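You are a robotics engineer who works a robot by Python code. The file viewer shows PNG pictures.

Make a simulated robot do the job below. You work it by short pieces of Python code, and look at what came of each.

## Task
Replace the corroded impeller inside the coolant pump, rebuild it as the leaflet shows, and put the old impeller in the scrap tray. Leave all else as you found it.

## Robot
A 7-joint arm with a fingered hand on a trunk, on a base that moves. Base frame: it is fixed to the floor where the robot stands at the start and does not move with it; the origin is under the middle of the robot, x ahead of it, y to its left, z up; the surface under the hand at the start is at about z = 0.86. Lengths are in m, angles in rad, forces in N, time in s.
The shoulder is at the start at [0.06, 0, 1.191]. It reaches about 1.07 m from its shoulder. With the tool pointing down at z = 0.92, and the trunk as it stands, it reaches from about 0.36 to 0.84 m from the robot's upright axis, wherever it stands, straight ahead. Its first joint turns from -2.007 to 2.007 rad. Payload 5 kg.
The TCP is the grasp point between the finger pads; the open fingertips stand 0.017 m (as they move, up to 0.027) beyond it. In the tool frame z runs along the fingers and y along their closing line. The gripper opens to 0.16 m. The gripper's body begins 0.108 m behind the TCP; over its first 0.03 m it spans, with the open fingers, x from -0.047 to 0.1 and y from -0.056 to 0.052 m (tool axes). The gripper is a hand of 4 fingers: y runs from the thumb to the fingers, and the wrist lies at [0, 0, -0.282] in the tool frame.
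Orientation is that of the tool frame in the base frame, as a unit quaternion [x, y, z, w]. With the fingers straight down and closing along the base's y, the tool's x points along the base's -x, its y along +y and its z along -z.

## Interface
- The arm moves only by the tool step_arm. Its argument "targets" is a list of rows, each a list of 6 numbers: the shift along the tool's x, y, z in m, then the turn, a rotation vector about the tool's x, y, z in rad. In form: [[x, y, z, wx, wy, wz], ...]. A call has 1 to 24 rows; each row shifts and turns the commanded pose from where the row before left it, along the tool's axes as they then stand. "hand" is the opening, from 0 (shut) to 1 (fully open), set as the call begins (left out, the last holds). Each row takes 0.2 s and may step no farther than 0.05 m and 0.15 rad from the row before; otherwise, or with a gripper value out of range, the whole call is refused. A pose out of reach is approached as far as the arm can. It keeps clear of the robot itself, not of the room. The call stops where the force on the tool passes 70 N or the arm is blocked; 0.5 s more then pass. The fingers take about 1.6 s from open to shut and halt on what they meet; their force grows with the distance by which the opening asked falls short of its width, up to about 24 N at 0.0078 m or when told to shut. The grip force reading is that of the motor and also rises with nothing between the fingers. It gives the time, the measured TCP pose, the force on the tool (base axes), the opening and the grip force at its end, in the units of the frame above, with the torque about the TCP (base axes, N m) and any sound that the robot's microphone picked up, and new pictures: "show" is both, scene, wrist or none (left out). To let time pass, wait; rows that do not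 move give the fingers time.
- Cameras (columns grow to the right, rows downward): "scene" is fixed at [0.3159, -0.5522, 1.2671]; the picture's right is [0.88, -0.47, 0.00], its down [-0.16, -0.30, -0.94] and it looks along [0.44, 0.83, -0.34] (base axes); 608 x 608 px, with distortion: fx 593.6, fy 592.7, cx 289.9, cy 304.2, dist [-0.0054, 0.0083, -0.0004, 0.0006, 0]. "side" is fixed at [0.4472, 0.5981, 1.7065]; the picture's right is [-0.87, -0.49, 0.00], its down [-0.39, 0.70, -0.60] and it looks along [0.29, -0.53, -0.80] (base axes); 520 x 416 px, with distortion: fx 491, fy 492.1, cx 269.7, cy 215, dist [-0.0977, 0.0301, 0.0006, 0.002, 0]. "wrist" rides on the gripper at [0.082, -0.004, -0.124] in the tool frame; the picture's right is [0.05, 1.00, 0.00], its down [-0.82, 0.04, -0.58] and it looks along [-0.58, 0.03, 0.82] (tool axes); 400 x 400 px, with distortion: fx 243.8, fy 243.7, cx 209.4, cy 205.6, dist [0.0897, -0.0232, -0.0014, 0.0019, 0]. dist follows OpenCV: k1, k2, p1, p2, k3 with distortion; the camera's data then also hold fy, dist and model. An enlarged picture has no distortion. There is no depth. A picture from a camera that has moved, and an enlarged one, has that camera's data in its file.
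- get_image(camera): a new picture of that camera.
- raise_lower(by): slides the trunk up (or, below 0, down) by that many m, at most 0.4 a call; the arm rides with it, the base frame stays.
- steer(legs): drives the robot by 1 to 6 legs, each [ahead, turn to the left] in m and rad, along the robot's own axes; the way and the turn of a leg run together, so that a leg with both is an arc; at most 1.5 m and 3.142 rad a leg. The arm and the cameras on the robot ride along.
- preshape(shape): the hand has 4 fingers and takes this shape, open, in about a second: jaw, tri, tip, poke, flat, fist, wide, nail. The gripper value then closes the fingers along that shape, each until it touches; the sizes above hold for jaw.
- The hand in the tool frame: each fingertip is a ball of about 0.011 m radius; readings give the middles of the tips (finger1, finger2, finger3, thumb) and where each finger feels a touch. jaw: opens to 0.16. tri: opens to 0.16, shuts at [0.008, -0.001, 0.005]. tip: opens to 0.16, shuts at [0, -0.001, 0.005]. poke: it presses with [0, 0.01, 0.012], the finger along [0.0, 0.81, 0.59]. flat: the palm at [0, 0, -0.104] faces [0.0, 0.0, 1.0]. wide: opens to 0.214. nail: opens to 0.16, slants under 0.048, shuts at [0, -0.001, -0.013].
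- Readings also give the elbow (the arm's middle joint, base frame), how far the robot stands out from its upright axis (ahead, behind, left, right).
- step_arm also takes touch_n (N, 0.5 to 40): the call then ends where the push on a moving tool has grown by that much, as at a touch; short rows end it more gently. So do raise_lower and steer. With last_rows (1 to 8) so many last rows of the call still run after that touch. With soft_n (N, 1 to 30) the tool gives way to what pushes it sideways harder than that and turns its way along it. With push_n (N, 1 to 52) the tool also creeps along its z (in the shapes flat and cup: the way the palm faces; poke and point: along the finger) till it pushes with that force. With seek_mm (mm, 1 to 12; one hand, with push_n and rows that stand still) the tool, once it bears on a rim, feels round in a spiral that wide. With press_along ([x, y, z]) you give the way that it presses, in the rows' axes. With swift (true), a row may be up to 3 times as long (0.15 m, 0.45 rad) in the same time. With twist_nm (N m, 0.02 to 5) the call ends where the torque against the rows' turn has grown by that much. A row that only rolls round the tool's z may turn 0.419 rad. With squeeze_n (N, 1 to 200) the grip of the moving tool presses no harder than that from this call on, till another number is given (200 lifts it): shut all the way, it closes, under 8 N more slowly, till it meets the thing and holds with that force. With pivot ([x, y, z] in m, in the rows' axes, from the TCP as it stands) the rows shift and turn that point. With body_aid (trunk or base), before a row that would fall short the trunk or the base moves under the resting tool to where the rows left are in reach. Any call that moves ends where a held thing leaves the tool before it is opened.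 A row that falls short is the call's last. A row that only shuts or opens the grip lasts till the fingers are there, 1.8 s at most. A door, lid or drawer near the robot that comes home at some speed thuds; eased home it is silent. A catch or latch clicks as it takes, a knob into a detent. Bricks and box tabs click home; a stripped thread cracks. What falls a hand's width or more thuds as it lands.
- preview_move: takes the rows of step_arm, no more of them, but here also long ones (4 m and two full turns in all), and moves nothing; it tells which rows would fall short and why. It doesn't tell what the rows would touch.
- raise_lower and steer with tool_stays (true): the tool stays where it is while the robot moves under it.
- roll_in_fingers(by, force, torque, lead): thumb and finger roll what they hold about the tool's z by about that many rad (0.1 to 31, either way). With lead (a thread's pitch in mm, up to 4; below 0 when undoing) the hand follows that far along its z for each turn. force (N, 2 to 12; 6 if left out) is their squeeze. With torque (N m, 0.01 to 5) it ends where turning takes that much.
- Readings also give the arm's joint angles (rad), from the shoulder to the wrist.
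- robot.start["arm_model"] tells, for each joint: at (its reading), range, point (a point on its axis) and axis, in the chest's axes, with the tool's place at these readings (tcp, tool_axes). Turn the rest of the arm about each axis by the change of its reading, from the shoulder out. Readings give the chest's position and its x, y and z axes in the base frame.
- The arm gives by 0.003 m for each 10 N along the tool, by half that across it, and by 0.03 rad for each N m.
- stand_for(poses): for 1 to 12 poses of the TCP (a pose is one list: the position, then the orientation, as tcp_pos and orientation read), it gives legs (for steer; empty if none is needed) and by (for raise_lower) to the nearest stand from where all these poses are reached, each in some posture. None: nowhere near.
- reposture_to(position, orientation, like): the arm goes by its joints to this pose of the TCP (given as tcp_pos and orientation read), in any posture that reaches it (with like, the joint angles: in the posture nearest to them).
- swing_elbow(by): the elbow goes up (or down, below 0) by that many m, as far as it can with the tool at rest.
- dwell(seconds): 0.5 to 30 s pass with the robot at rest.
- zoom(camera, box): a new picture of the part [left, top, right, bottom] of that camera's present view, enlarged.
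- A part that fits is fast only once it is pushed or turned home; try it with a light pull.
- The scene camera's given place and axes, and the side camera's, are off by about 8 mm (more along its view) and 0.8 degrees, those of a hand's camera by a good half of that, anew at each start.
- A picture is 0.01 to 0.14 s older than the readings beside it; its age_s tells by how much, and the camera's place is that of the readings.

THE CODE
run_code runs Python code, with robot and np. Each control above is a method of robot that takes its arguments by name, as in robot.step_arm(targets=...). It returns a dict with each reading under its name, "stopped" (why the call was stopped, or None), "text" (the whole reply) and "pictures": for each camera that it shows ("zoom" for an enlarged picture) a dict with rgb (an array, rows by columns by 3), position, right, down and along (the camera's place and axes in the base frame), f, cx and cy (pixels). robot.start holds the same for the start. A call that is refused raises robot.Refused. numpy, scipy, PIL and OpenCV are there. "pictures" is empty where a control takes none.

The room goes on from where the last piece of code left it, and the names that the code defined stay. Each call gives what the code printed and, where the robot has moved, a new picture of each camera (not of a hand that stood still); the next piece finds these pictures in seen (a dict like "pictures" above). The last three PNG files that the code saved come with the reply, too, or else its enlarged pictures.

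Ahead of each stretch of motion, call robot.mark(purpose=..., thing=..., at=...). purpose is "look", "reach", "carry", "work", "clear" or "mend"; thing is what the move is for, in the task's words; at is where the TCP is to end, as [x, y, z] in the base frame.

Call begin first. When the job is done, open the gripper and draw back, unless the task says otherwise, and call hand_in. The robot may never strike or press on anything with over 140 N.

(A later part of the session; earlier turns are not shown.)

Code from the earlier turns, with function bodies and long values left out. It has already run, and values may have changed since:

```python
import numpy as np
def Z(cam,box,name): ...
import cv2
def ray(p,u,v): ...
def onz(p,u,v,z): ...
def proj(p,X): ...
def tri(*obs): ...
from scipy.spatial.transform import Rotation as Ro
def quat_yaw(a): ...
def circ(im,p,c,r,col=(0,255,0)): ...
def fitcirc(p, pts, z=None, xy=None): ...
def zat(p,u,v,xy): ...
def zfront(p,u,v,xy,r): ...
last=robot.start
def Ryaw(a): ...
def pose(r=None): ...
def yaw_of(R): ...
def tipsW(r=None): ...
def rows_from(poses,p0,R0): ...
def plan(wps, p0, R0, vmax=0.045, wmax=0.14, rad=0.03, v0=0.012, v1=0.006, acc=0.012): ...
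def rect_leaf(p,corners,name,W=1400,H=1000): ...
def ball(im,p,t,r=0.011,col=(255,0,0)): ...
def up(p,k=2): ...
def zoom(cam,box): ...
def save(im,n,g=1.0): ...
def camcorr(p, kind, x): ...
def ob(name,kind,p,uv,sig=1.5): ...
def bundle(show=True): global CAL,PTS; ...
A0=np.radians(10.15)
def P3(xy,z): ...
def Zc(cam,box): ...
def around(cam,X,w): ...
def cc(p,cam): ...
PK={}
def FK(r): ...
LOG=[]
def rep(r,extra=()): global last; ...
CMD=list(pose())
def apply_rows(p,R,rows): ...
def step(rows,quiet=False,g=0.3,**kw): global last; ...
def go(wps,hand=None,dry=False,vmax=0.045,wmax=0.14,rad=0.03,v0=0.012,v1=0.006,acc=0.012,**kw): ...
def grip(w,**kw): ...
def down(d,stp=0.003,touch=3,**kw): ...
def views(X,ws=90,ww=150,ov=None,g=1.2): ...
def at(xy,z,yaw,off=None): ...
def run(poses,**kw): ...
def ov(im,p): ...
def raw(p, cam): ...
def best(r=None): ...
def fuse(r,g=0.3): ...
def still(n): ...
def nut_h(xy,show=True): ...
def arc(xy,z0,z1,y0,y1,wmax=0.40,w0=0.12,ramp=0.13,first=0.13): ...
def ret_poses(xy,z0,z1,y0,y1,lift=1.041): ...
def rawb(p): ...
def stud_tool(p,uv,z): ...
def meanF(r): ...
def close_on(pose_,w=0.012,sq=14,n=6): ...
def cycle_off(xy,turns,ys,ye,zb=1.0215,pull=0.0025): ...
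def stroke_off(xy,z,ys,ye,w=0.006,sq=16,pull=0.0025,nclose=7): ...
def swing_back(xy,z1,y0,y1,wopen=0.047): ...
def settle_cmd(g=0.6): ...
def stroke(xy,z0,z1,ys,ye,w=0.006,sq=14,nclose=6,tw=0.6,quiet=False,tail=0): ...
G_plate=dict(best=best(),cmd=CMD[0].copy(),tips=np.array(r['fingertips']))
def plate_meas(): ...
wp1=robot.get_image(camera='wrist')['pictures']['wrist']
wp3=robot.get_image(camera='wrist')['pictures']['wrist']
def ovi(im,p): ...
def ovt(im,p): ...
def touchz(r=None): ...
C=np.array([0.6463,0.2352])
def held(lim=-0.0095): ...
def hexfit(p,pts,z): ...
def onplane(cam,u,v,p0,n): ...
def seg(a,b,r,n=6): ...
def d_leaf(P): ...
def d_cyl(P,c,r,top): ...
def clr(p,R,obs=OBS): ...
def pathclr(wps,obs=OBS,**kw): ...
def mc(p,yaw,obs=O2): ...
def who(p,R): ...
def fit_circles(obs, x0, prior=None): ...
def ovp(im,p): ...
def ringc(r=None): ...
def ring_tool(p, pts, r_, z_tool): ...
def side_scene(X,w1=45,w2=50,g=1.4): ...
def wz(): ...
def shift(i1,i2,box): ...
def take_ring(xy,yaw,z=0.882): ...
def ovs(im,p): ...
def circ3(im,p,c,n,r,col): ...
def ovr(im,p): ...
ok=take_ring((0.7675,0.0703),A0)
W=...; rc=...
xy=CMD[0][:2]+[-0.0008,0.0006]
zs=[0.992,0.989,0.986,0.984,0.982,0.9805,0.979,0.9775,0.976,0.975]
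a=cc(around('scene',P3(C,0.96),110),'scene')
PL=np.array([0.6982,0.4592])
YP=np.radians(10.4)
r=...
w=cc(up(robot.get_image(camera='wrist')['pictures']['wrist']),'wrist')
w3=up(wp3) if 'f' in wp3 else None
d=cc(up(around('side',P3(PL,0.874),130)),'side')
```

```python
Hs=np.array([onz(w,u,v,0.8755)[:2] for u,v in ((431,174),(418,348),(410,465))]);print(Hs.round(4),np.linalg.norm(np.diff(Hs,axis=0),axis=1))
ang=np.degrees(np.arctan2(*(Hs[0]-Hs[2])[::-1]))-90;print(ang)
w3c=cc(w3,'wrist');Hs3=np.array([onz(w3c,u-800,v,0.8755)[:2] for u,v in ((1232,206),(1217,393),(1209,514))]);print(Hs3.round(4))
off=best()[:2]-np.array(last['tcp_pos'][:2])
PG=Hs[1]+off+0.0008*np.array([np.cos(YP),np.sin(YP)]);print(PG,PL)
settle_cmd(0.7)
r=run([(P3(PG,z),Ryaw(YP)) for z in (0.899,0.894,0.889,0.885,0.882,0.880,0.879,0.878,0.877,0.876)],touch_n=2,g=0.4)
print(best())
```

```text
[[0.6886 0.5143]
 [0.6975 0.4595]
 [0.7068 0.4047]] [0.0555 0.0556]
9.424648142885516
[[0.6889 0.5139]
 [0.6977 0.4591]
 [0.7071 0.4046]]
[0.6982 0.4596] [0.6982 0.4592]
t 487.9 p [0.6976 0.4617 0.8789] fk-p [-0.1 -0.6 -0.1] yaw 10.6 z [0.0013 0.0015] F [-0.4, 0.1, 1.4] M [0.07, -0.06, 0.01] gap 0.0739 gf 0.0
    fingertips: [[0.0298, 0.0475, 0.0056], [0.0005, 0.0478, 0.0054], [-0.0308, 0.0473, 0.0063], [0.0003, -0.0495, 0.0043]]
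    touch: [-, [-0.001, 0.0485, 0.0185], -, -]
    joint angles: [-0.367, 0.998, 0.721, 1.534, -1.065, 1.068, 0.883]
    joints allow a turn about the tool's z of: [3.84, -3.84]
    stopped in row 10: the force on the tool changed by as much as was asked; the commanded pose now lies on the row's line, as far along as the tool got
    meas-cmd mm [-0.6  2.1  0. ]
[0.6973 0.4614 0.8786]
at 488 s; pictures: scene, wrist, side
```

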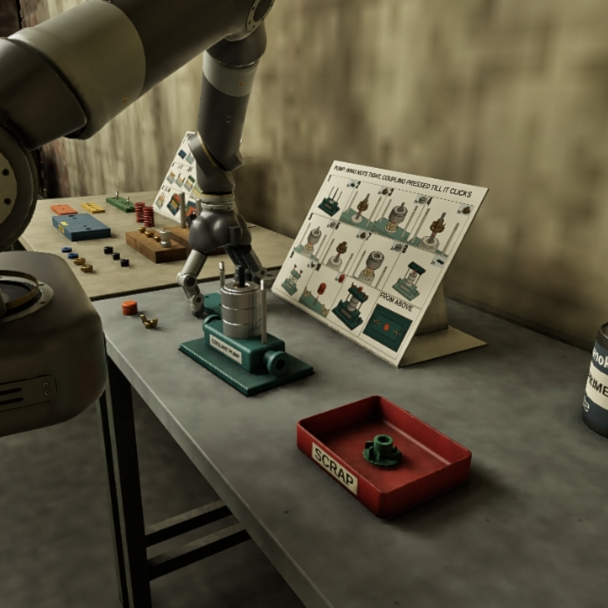

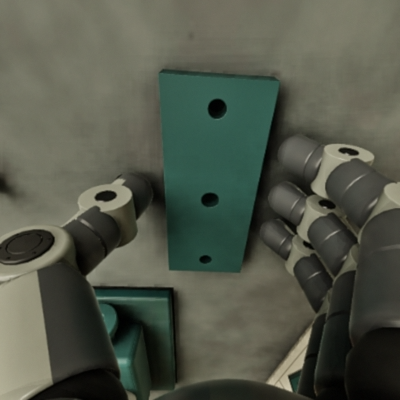

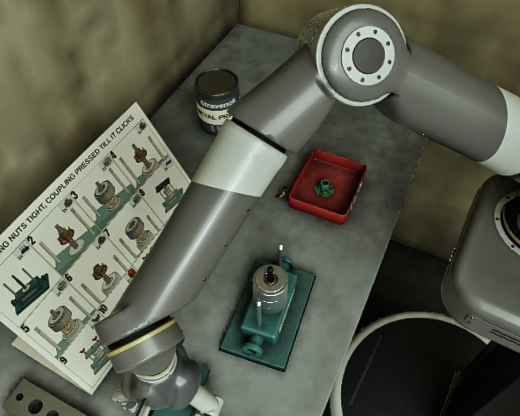

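```python
r=step(rows_from([(CMD[0]+[0.0003,-0.0016,0.0004],Ryaw(YP))],*CMD)+still(8),hand=0,squeeze_n=200,g=0.2)
t=touchz();ok=all(t) and not r['stopped'];print(ok)
robot.mark(purpose='carry',thing='top plate',at=[C[0],C[1],1.002])
if ok:
    r=run([(CMD[0]+[0,0,dz],Ryaw(YP)) for dz in (0.003,0.009,0.018)],g=0.2)
    t=touchz();ok=all(t) and max(q[2] for q in t)<0.009
w=cc(up(robot.get_image(camera='wrist')['pictures']['wrist']),'wrist')
save(np.hstack([w['rgb'],up(wp1)['rgb']]),'z1',1.4);print(ok)
```

```text
t 489.7 p [0.6984 0.4597 0.8777] fk-p [-0.6 -0.8  0.4] yaw 10.6 z [0.0013 0.0015] F [-0.1, 0.1, -0.6] M [0.03, -0.06, -0.05] gap 0.0525 gf 24.1
    mean force: [0.73, 0.16, 0.64]
    fingertips: [[0.0311, 0.0375, 0.0055], [0.0002, 0.0375, 0.0059], [-0.0293, 0.0364, 0.0057], [0.0006, -0.0399, 0.0041]]
    touch: [[0.0297, 0.0287, 0.0056], [-0.0002, 0.0291, 0.0067], [-0.0301, 0.0275, 0.006], [0.0, -0.0286, 0.0046]]
    joint angles: [-0.363, 0.997, 0.721, 1.539, -1.065, 1.065, 0.885]
    joints allow a turn about the tool's z of: [3.84, -3.84]
    meas-cmd mm [ 0.2  1.  -1.5]
True
t 490.8 p [0.6988 0.4601 0.8972] fk-p [-0.4 -0.  -0.5] yaw 10.6 z [-0.0015  0.0013] F [-1.0, 0.5, -7.5] M [0.01, -0.04, 0.01] gap 0.0522 gf 24.1
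    fingertips: [[0.0293, 0.0373, 0.0069], [0.0002, 0.0375, 0.0059], [-0.0293, 0.0364, 0.0057], [0.0006, -0.0399, 0.0041]]
    touch: [[0.0299, 0.0286, 0.0067], [0.0001, 0.0283, 0.0065], [-0.0302, 0.0277, 0.0061], [0.0, -0.03, 0.0059]]
    joint angles: [-0.358, 0.967, 0.731, 1.538, -1.047, 1.094, 0.859]
    joints allow a turn about the tool's z of: [3.84, -3.84]
    meas-cmd mm [0.7 1.3 0.3]
True
at 491 s; pictures: scene, wrist, side, z1.png
```

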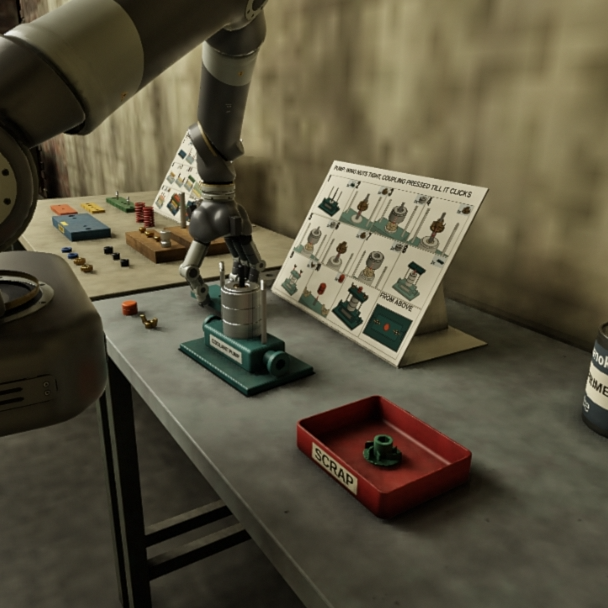

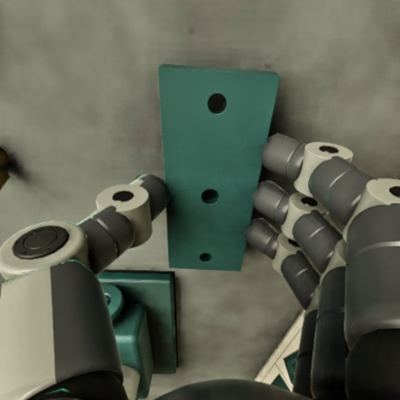

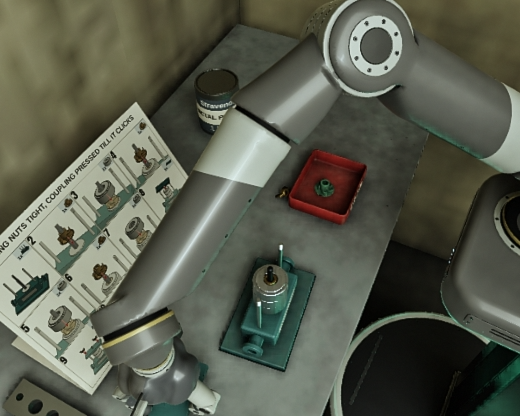

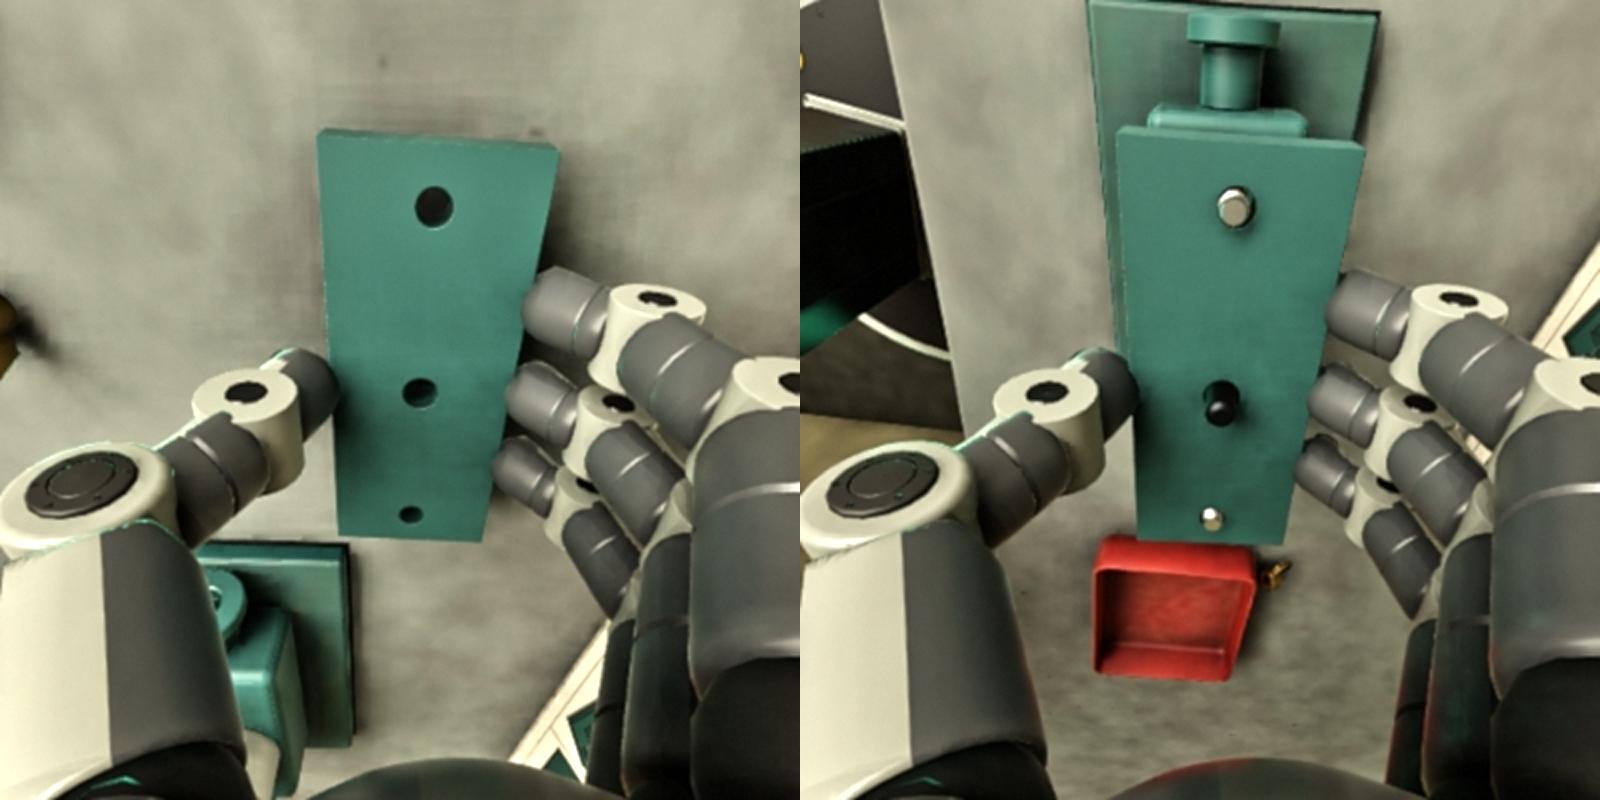

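```python
PT=np.array([0.6472,0.2347]);print(np.degrees(yaw_of(G_plate['cmd'][1])))
RPl=Ryaw(np.radians(10.2))
W=[(P3(PL,0.98),Ryaw(YP)),(np.array([0.685,0.40,1.062]),RPl),(P3(PT,1.066),RPl),(P3(PT,1.040),RPl)]
r=go(W,rad=0.03,v0=0.006,acc=0.006,v1=0.004,vmax=0.032)
print(best())
w=cc(up(robot.get_image(camera='wrist')['pictures']['wrist']),'wrist');save(w['rgb'],'z3',1.4)
d,s=side_scene(P3(C,1.02),110,100)
```

```text
Traceback (most recent call last):
  File "code136", line 2, in <module>
    PT=np.array([0.6472,0.2347]);print(np.degrees(yaw_of(G_plate['cmd'][1])))
                                                  ~~~~~~^^^^^^^^^^^^^^^^^^^
  File "code9", line 8, in yaw_of
    y=R.as_matrix()[:,1];return np.arctan2(y[1],y[0])
      ^^^^^^^^^^^
AttributeError: 'numpy.float64' object has no attribute 'as_matrix'
at 491 s; pictures: none, as the robot has not moved
```

```python
print(G_plate['cmd'])
RPl=Ryaw(np.radians(10.2))
W=[(P3(PL,0.98),Ryaw(YP)),(np.array([0.685,0.40,1.062]),RPl),(P3(PT,1.066),RPl),(P3(PT,1.040),RPl)]
r=go(W,rad=0.03,v0=0.006,acc=0.006,v1=0.004,vmax=0.032)
print(best())
w=cc(up(robot.get_image(camera='wrist')['pictures']['wrist']),'wrist');save(w['rgb'],'z3',1.4)
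d,s=side_scene(P3(C,1.02),110,100)
```

```text
[0.647  0.2344 1.002 ]
t 492.4 p [0.6972 0.4536 1.    ] fk-p [-0.8 -0.6 -1.5] yaw 10.6 z [0.001  0.0044] F [0.2, 0.3, 0.7] M [-0.06, 0.02, 0.0] gap 0.0185 gf 0.1
    fingertips: [[0.0294, 0.0221, 0.0064], [0.0003, 0.0215, 0.0056], [-0.0303, 0.0209, 0.0063], [0.0003, -0.02, 0.004]]
    joint angles: [-0.297, 0.798, 0.805, 1.553, -0.977, 1.25, 0.735]
    joints allow a turn about the tool's z of: [4.363, -3.84]
    stopped in row 7: the held thing left the tool; the commanded pose is now the measured one
    meas-cmd mm [1.7 6.7 4.4]
[0.6965 0.4533 0.999 ]
at 493 s; pictures: scene, wrist, side, z3.png, z1.png, z2.png
```

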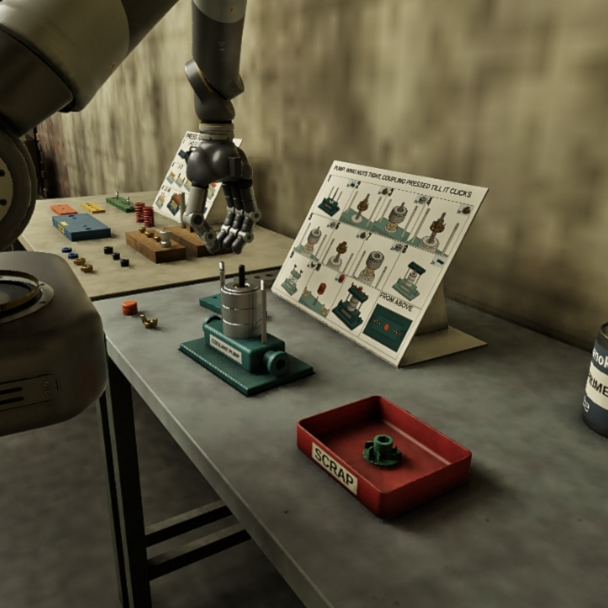

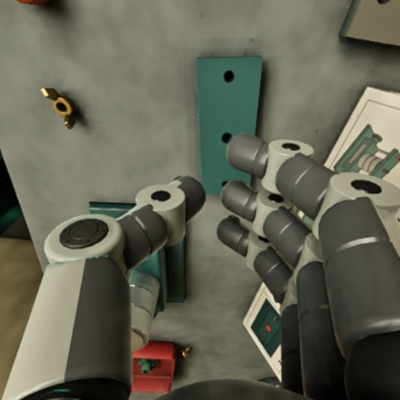

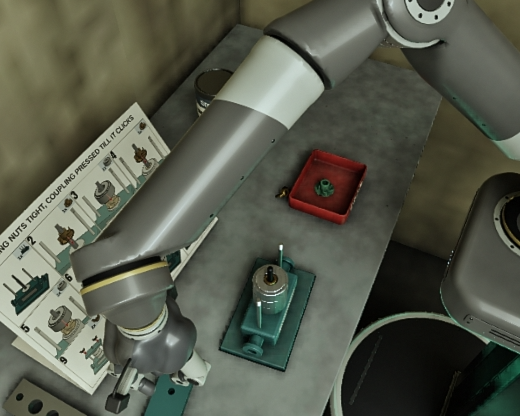

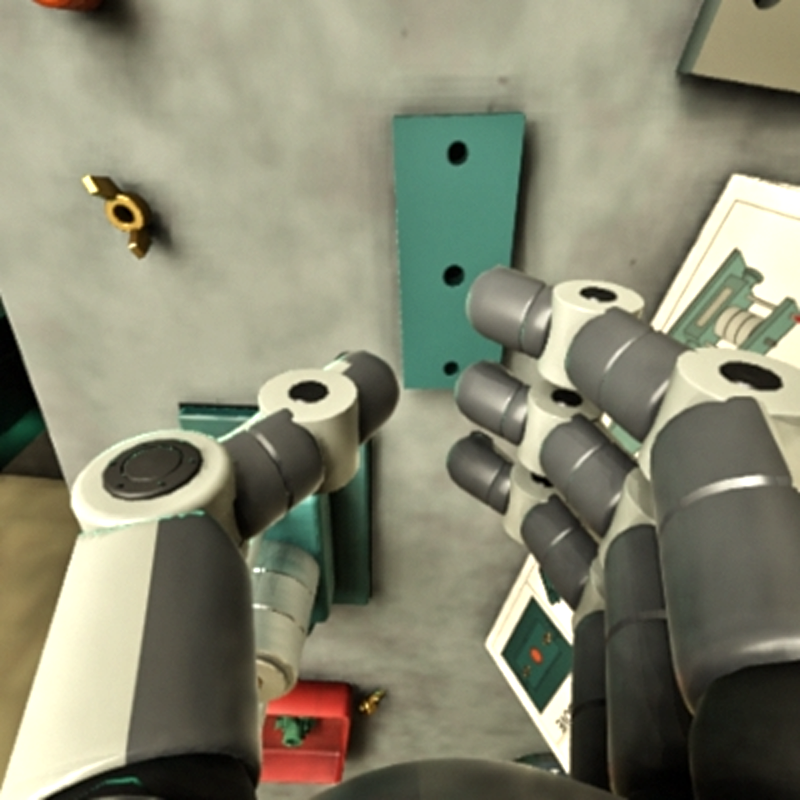

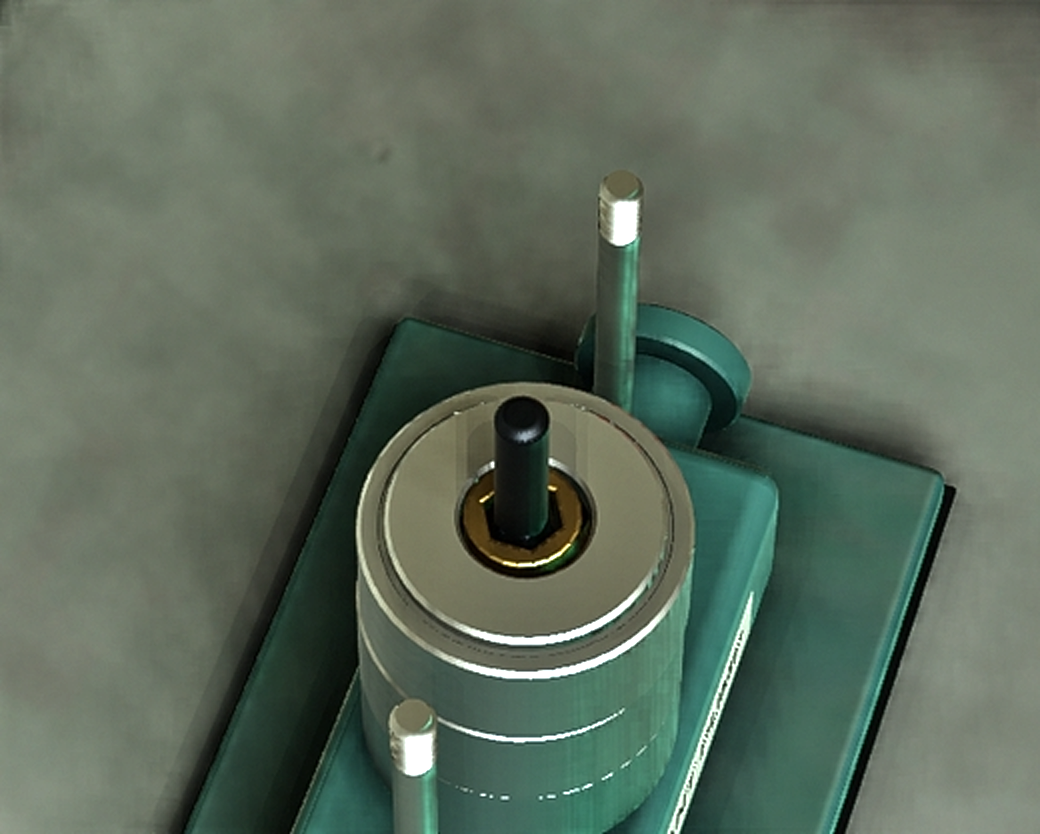

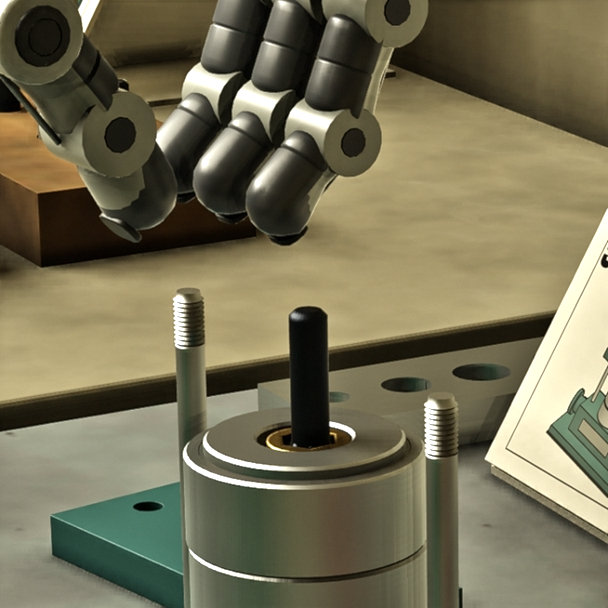

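```python
print([l for l in last['text'].split('\n') if l.startswith(('heard','sound'))])
for r_ in LOG:
    if r_['finger_force']>15 and 0.05<r_['finger_gap']<0.058:
        print(r_['clock'],np.round(r_['tcp_pos'],4),r_['ft_force'],r_['finger_gap'],r_['finger_force'],np.array(r_['fingertips'])[:,2],[l for l in r_['text'].split('\n') if l.startswith(('touch'))])
Hs=np.array([onz(w,u,v,0.8755)[:2] for u,v in ((457,152),(453,275),(450,368))]);print(Hs.round(4),np.linalg.norm(np.diff(Hs,axis=0),axis=1))
ang=np.degrees(np.arctan2(*(Hs[0]-Hs[2])[::-1]))-90;print(ang)
print([onz(w,u,v,0.8755).round(4) for u,v in ((394,117),(524,114),(405,387))])
s=cc(around('scene',P3(Hs[0],0.87),50),'scene');save(s['rgb'],'z2',1.4)
```

```text
[]
189.5 [0.6482 0.2347 1.0021] [-0.4, -0.3, -0.1] 0.0525 20.7 [0.0065 0.0054 0.0058 0.0038] ['touch: [[0.0308, 0.0296, 0.0056], [-0.0004, 0.0295, 0.0059], [-0.0305, 0.0279, 0.006], [0.0, -0.029, 0.0033]]']
191.4 [0.6471 0.2358 1.0099] [-1.0, 0.9, -8.5] 0.0522 19.4 [0.0065 0.0054 0.0058 0.0038] ['touch: [[0.0295, 0.0285, 0.0076], [0.0002, 0.0285, 0.006], [-0.0302, 0.028, 0.0057], [0.0003, -0.0286, 0.0038]]']
193.5 [0.6468 0.2357 1.0099] [0.6, -0.1, -7.6] 0.0521 23.6 [0.0065 0.0054 0.0058 0.0038] ['touch: [[0.0306, 0.0291, 0.0072], [-0.0002, 0.0292, 0.0063], [-0.0297, 0.0283, 0.0063], [0.0, -0.0292, 0.0041]]']
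195.3 [0.6469 0.2352 1.0367] [0.4, 0.2, -7.9] 0.0521 23.9 [0.0065 0.0054 0.0058 0.0038] ['touch: [[0.0295, 0.0292, 0.0062], [-0.0001, 0.0294, 0.0058], [-0.0295, 0.0279, 0.0051], [0.0004, -0.0284, 0.0042]]']
199.6 [0.6998 0.4592 0.8852] [-0.2, 0.2, -7.7] 0.0521 24.0 [0.0062 0.0054 0.0058 0.0038] ['touch: [[0.031, 0.029, 0.0054], [-0.0004, 0.0289, 0.0061], [-0.0296, 0.028, 0.0059], [0.0003, -0.0288, 0.0036]]']
201.6 [0.6989 0.4596 0.8787] [-0.2, 0.0, -7.4] 0.0522 23.8 [0.0058 0.0062 0.0058 0.0038] ['touch: [[0.0296, 0.0286, 0.0069], [-0.0002, 0.0294, 0.0075], [-0.0298, 0.0284, 0.0059], [-0.0001, -0.0297, 0.0038]]']
489.7 [0.6984 0.4597 0.8777] [-0.1, 0.1, -0.6] 0.0525 24.1 [0.0055 0.0059 0.0057 0.0041] ['touch: [[0.0297, 0.0287, 0.0056], [-0.0002, 0.0291, 0.0067], [-0.0301, 0.0275, 0.006], [0.0, -0.0286, 0.0046]]']
490.8 [0.6988 0.4601 0.8972] [-1.0, 0.5, -7.5] 0.0522 24.1 [0.0069 0.0059 0.0057 0.0041] ['touch: [[0.0299, 0.0286, 0.0067], [0.0001, 0.0283, 0.0065], [-0.0302, 0.0277, 0.0061], [0.0, -0.03, 0.0059]]']
[[0.7024 0.5017]
 [0.716  0.4469]
 [0.7295 0.392 ]] [0.0564 0.0565]
13.846649459375755
[array([0.6718, 0.5081, 0.8755]), array([0.7271, 0.5218, 0.8755]), array([0.706 , 0.3729, 0.8755])]
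at 493 s; pictures: z2.png
```

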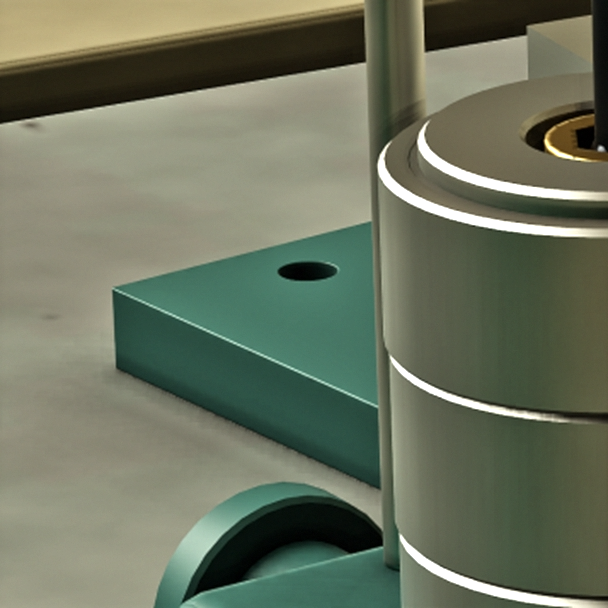

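```python
TJ=Ro.from_rotvec([-0.028,0,0])
YP=np.radians(14.6);RPg=Ryaw(YP)*TJ
PG=np.array([0.716,0.4469])+0.0008*np.array([np.cos(YP),np.sin(YP)])
robot.mark(purpose='mend',thing='top plate',at=[*PG,0.8775])
CMD[0],CMD[1]=best(),pose(last)[1]
r=go([(P3(PG,0.96),RPg),(P3(PG,0.905),RPg)],hand=0.074/0.16,rad=0.02,vmax=0.016,v0=0.008,acc=0.005,v1=0.004)
w=cc(up(robot.get_image(camera='wrist')['pictures']['wrist']),'wrist');save(w['rgb'],'z1',1.4)
def holes(w,guess,z):
    out=[]
    g=w['rgb'].astype(float).sum(2)
    for u,v in guess:
        u=int(round(u));v=int(round(v));k=30
        pt=g[v-k:v+k,u-k:u+k];m=(pt<0.72*np.median(pt)).astype(np.uint8)
        n,lab,st,cen=cv2.connectedComponentsWithStats(m)
        i=1+np.argmin([np.hypot(*(cen[j]-k))+(1e3 if st[j,4]<60 else 0) for j in range(1,n)])
        x,y,ww,hh=st[i,:4];out.append((u-k+x+ww/2-0.5,v-k+y+hh/2-0.5))
    return np.array(out),np.array([onz(w,u,v,z)[:2] for u,v in out])
uv,Hs=holes(w,[proj(w,P3(h,0.8755)) for h in Hs],0.8755);print(uv,Hs.round(4),np.degrees(np.arctan2(*(Hs[0]-Hs[2])[::-1]))-90,best())
```

```text
t 495.0 p [0.7139 0.4437 0.9067] fk-p [ 1.5  1.1 -0.5] yaw 14.5 z [0.0321 0.0055] F [0.2, 0.0, 0.5] M [0.03, 0.0, 0.01] gap 0.0732 gf 0.1
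    fingertips: [[0.0296, 0.0469, 0.006], [0.0001, 0.0467, 0.0058], [-0.0303, 0.0463, 0.0068], [-0.0005, -0.0489, 0.003]]
    joint angles: [-0.318, 0.939, 0.735, 1.567, -1.065, 1.077, 0.784]
    joints allow a turn about the tool's z of: [3.84, -3.84]
    meas-cmd mm [-2.9 -3.4  1.7]
[[436.  160.5]
 [423.5 336.5]
 [415.  455.5]] [[0.7023 0.5051]
 [0.7156 0.4517]
 [0.729  0.3976]] 13.938663773170788 [0.7144 0.4442 0.9063]
at 495 s; pictures: scene, wrist, side, z1.png
```

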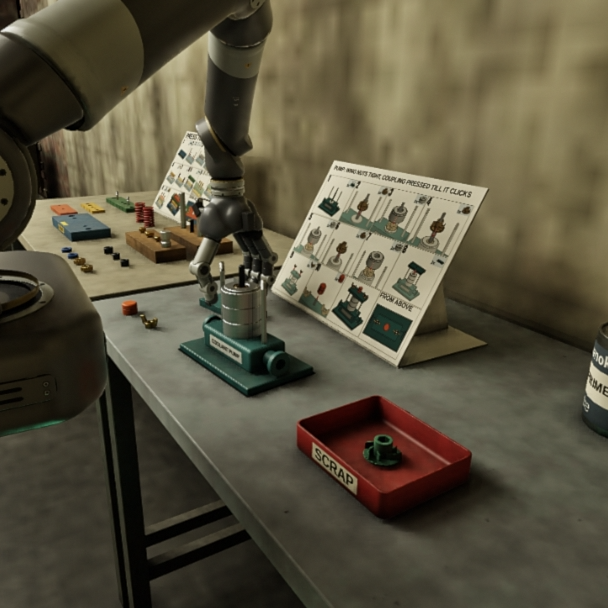

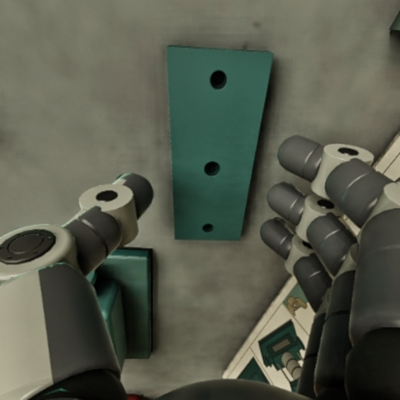

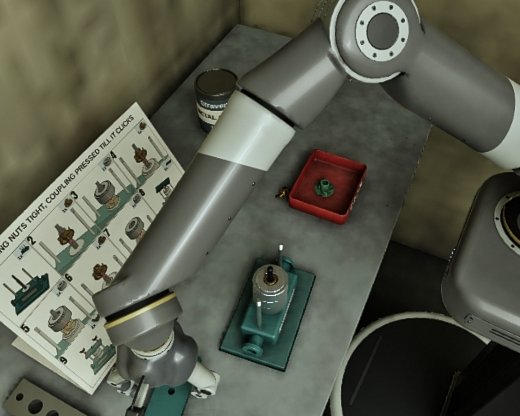

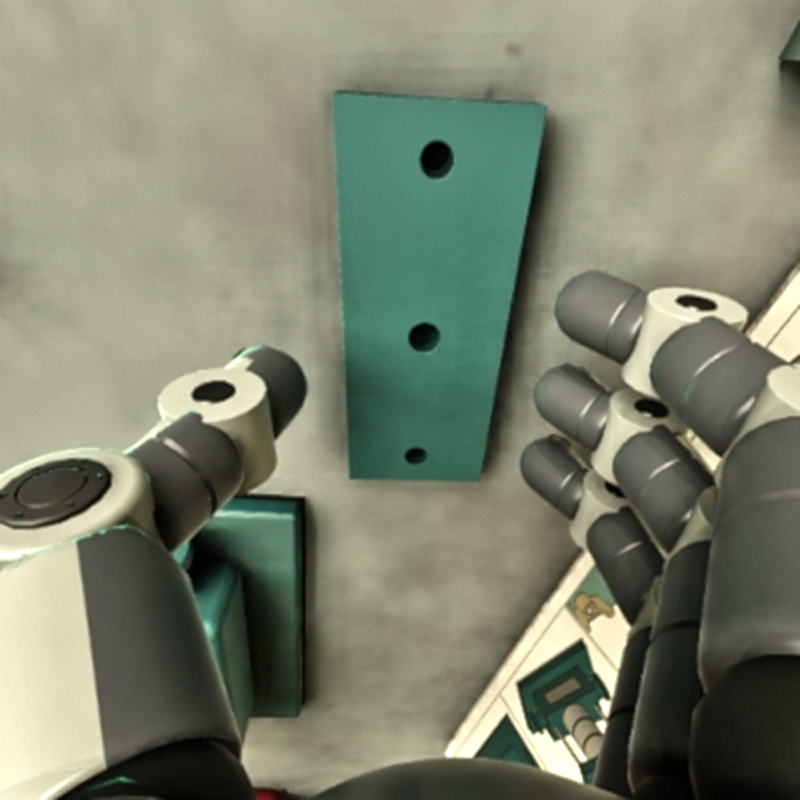

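```python
PG=np.array([0.7167,0.4522]);YP=np.radians(14.8);RPg=Ryaw(YP)*TJ
settle_cmd(0.9);p0=CMD[0].copy()
r=run([(P3(p0[:2]+(PG-p0[:2])*f,z),RPg) for z,f in ((0.902,0.4),(0.897,0.8),(0.892,1),(0.887,1),(0.883,1),(0.880,1),(0.8785,1),(0.8775,1),(0.8765,1),(0.8755,1),(0.8745,1))],touch_n=2,g=0.4)
print(best())
w=cc(up(robot.get_image(camera='wrist')['pictures']['wrist']),'wrist')
uv,Hs2=holes(w,[proj(w,P3(h,0.8755)) for h in Hs],0.8755);print(uv,Hs2.round(4))
e=Hs2[1]+0.0007*np.array([np.cos(YP),np.sin(YP)])-np.array(last['tcp_pos'][:2]);print(e)
if r['stopped'] and np.linalg.norm(e)<0.004:
    r=step(rows_from([(CMD[0]+[0.5*e[0],0.5*e[1],0.0001],RPg)],*CMD)+still(8),hand=0,squeeze_n=200,g=0.2)
    t=touchz();ok=all(t) and not r['stopped'];print(ok,[round(q[2]-f[2],4) for q,f in zip(t,last['fingertips']) if q])
    robot.mark(purpose='carry',thing='top plate',at=[C[0],C[1],1.002])
    if ok and max(q[2] for q in t)<0.009:
        r=run([(CMD[0]+[0,0,dz],RPg) for dz in (0.002,0.005,0.009,0.013,0.015)],g=0.2)
        t=touchz();print([round(q[2]-f[2],4) for q,f in zip(t,last['fingertips']) if q])
w=cc(up(robot.get_image(camera='wrist')['pictures']['wrist']),'wrist');save(np.hstack([w['rgb'],up(wp1)['rgb']]),'z1',1.4)
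```

```text
t 497.1 p [0.7207 0.4526 0.88  ] fk-p [-0.6 -0.2 -0.6] yaw 14.5 z [0.0305 0.0067] F [-0.4, 0.7, 1.2] M [0.0, 0.06, 0.0] gap 0.0732 gf 0.1
    fingertips: [[0.0296, 0.0469, 0.006], [0.0001, 0.0467, 0.0058], [-0.0303, 0.0463, 0.0068], [-0.0005, -0.0489, 0.003]]
    touch: [-, -, -, [0.0022, -0.0557, 0.0183]]
    joint angles: [-0.347, 0.995, 0.707, 1.527, -1.077, 1.051, 0.796]
    joints allow a turn about the tool's z of: [3.84, -3.84]
    stopped in row 8: the force on the tool changed by as much as was asked; the commanded pose now lies on the row's line, as far along as the tool got
    meas-cmd mm [4.  0.4 0. ]
[0.7201 0.4525 0.8795]
[[418. 206.]
 [408. 392.]
 [402. 513.]] [[0.7022 0.5045]
 [0.7156 0.4508]
 [0.7292 0.397 ]]
[-0.0044 -0.0016]
at 497 s; pictures: scene, wrist, side, z1.png
```

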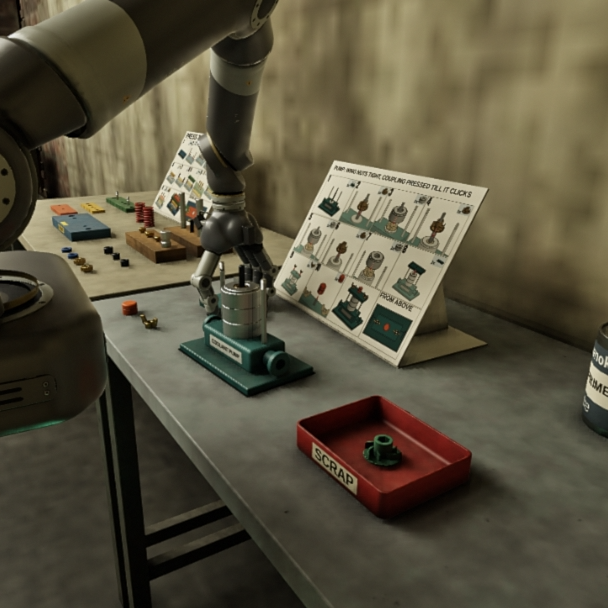

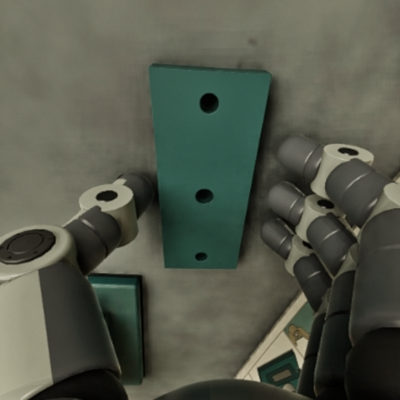

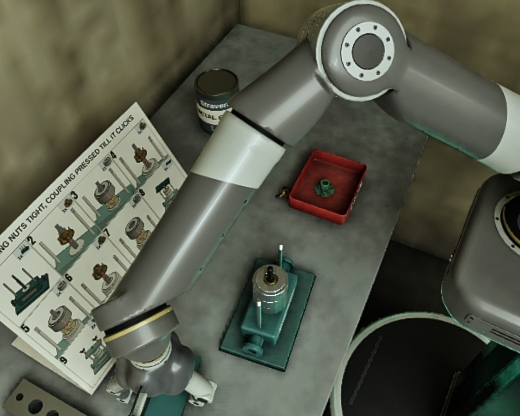

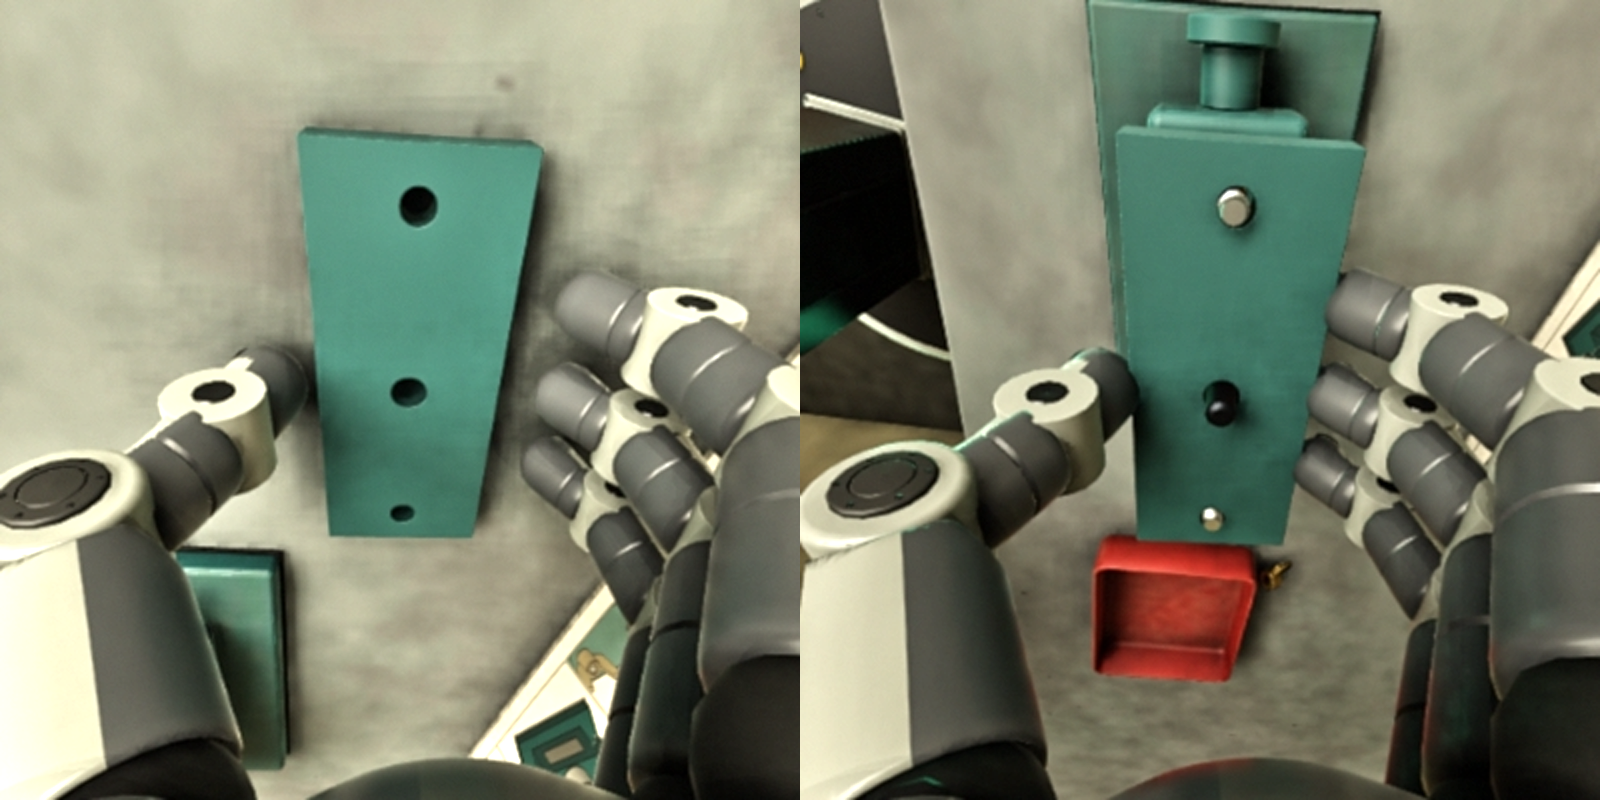

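```python
Dn=cc(robot.get_image(camera='side')['pictures']['side'],'side')
for u,v in ((24,379),(4,405),(87,415)): print(onz(Dn,u,v,0.885).round(3),onz(Dn,u,v,0.87).round(3))
s=cc(around('scene',P3(PG,0.885),110),'scene');save(s['rgb'],'z2',1.5)
YL=np.radians(104.8)
print(robot.preview_move(targets=rows_from([(P3(PG,0.93),Ryaw(YL)),(P3(PG,0.878),Ryaw(YL)),(P3(PG,1.06),Ryaw(YL)),(P3(C,1.06),Ryaw(np.radians(100))),(P3(C,1.0),Ryaw(np.radians(100)))],*CMD))['text'])
for r_ in LOG:
    if r_.get('shape') in('tip',) and r_['finger_force']>5: print(r_['clock'],r_['finger_gap'],r_['finger_force'],np.round(r_['fingertips'],3).tolist())
```

```text
[0.946 0.564 0.885] [0.955 0.564 0.87 ]
[0.944 0.614 0.885] [0.953 0.615 0.87 ]
[0.811 0.554 0.885] [0.818 0.553 0.87 ]
every row is in reach
fingertips at the last pose, as now bent (base frame): [[0.61, 0.276, 0.994], [0.639, 0.281, 0.994], [0.669, 0.286, 0.993], [0.656, 0.187, 0.996]]
17.0 0.0452 12.3 [[0.03, 0.123, -0.013], [-0.0, 0.027, 0.004], [-0.03, 0.122, -0.013], [0.0, -0.036, 0.003]]
at 497 s; pictures: scene, wrist, side, z2.png
```

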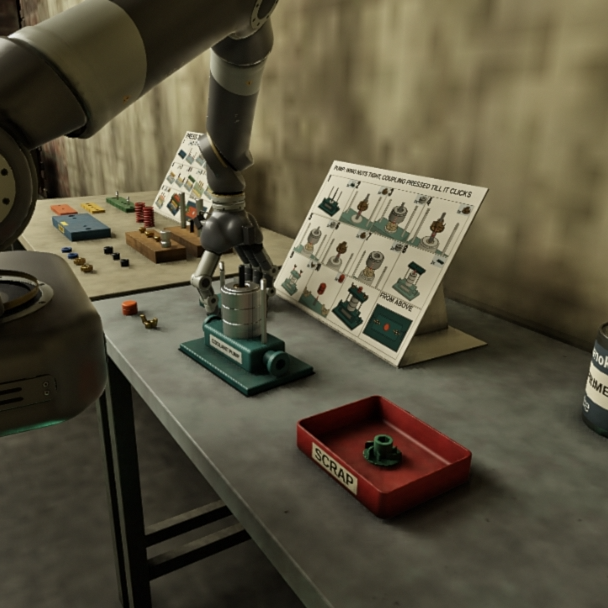

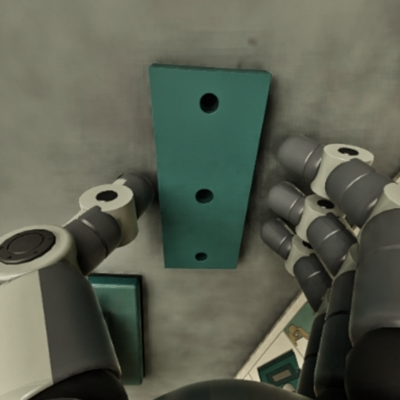

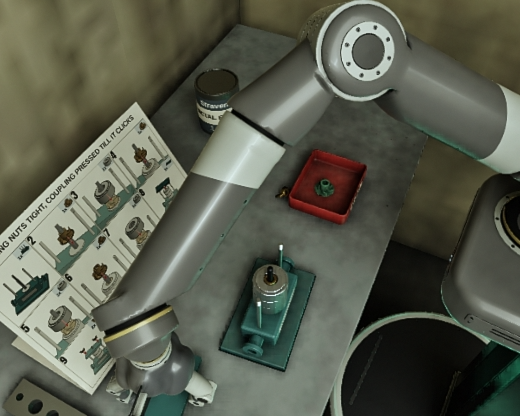

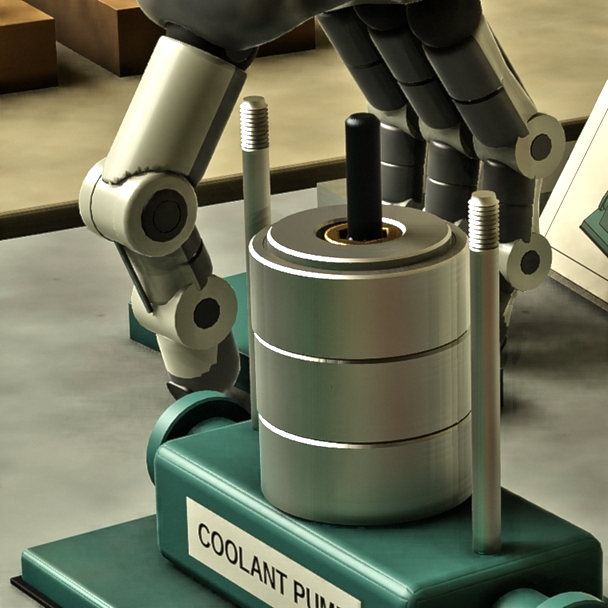

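```python
PC=np.array([0.7160,0.4514])
robot.mark(purpose='mend',thing='top plate',at=[*PC,0.877])
settle_cmd(0.7);p0=CMD[0].copy()
ps=[(P3(p0[:2],0.888),CMD[1]),(P3(0.5*(p0[:2]+PC),0.902),Ryaw(np.radians(15))),(P3(PC,0.915),Ryaw(np.radians(22)))]
ps+=arc(PC,0.916,0.918,np.radians(22),YL,wmax=0.36)[0:]
r=run(ps,hand=1.0,g=0.5)
r=robot.preshape(shape='tip');rep(r)
w=cc(up(robot.get_image(camera='wrist')['pictures']['wrist']),'wrist');save(w['rgb'],'z1',1.4)
uv,Hs2=holes(w,[proj(w,P3(h,0.8755)) for h in Hs],0.8755);print(uv,Hs2.round(4),np.degrees(np.arctan2(*(Hs2[0]-Hs2[2])[::-1])),best())
T=tipsW()
d=cc(up(around('side',T[3],45)),'side');save(d['rgb'],'z2',1.5)
s=cc(around('scene',T[1],50),'scene');save(s['rgb'],'z3',1.5)
```

```text
t 499.6 p [0.7164 0.4527 0.918 ] fk-p [-0.3 -0.5 -0.7] yaw 104.8 z [-0.001   0.0079] F [0.3, -0.5, 0.0] M [-0.02, -0.04, 0.0] gap 0.1596 gf 0.1
    fingertips: [[0.0301, 0.0907, 0.007], [0.0, 0.0911, 0.0053], [-0.0301, 0.0904, 0.006], [0.0002, -0.0932, 0.005]]
    joint angles: [-0.236, 1.021, 0.902, 1.517, -1.215, 1.223, -0.801]
    joints allow a turn about the tool's z of: [5.585, -2.094]
    meas-cmd mm [0.5 0.8 0. ]
t 500.5 p [0.7163 0.4525 0.9179] fk-p [-0.7 -0.5 -0.9] yaw 104.6 z [-0.003   0.0077] F [-0.7, 0.8, 0.4] M [-0.02, 0.03, -0.01] gap 0.1592 gf 0.1
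    fingertips: [[0.0293, 0.1218, -0.0119], [0.0, 0.0911, 0.0053], [-0.0303, 0.1236, -0.0147], [0.0002, -0.0932, 0.005]]
    joint angles: [-0.236, 1.021, 0.902, 1.518, -1.215, 1.223, -0.798]
[[562.5 341. ]
 [416.5 335.5]
 [268.5 327.5]] [[0.7025 0.5032]
 [0.7163 0.4492]
 [0.7295 0.3956]] 104.10938723212624 [0.7157 0.4523 0.9173]
at 501 s; pictures: scene, wrist, side, z1.png, z2.png, z3.png
```

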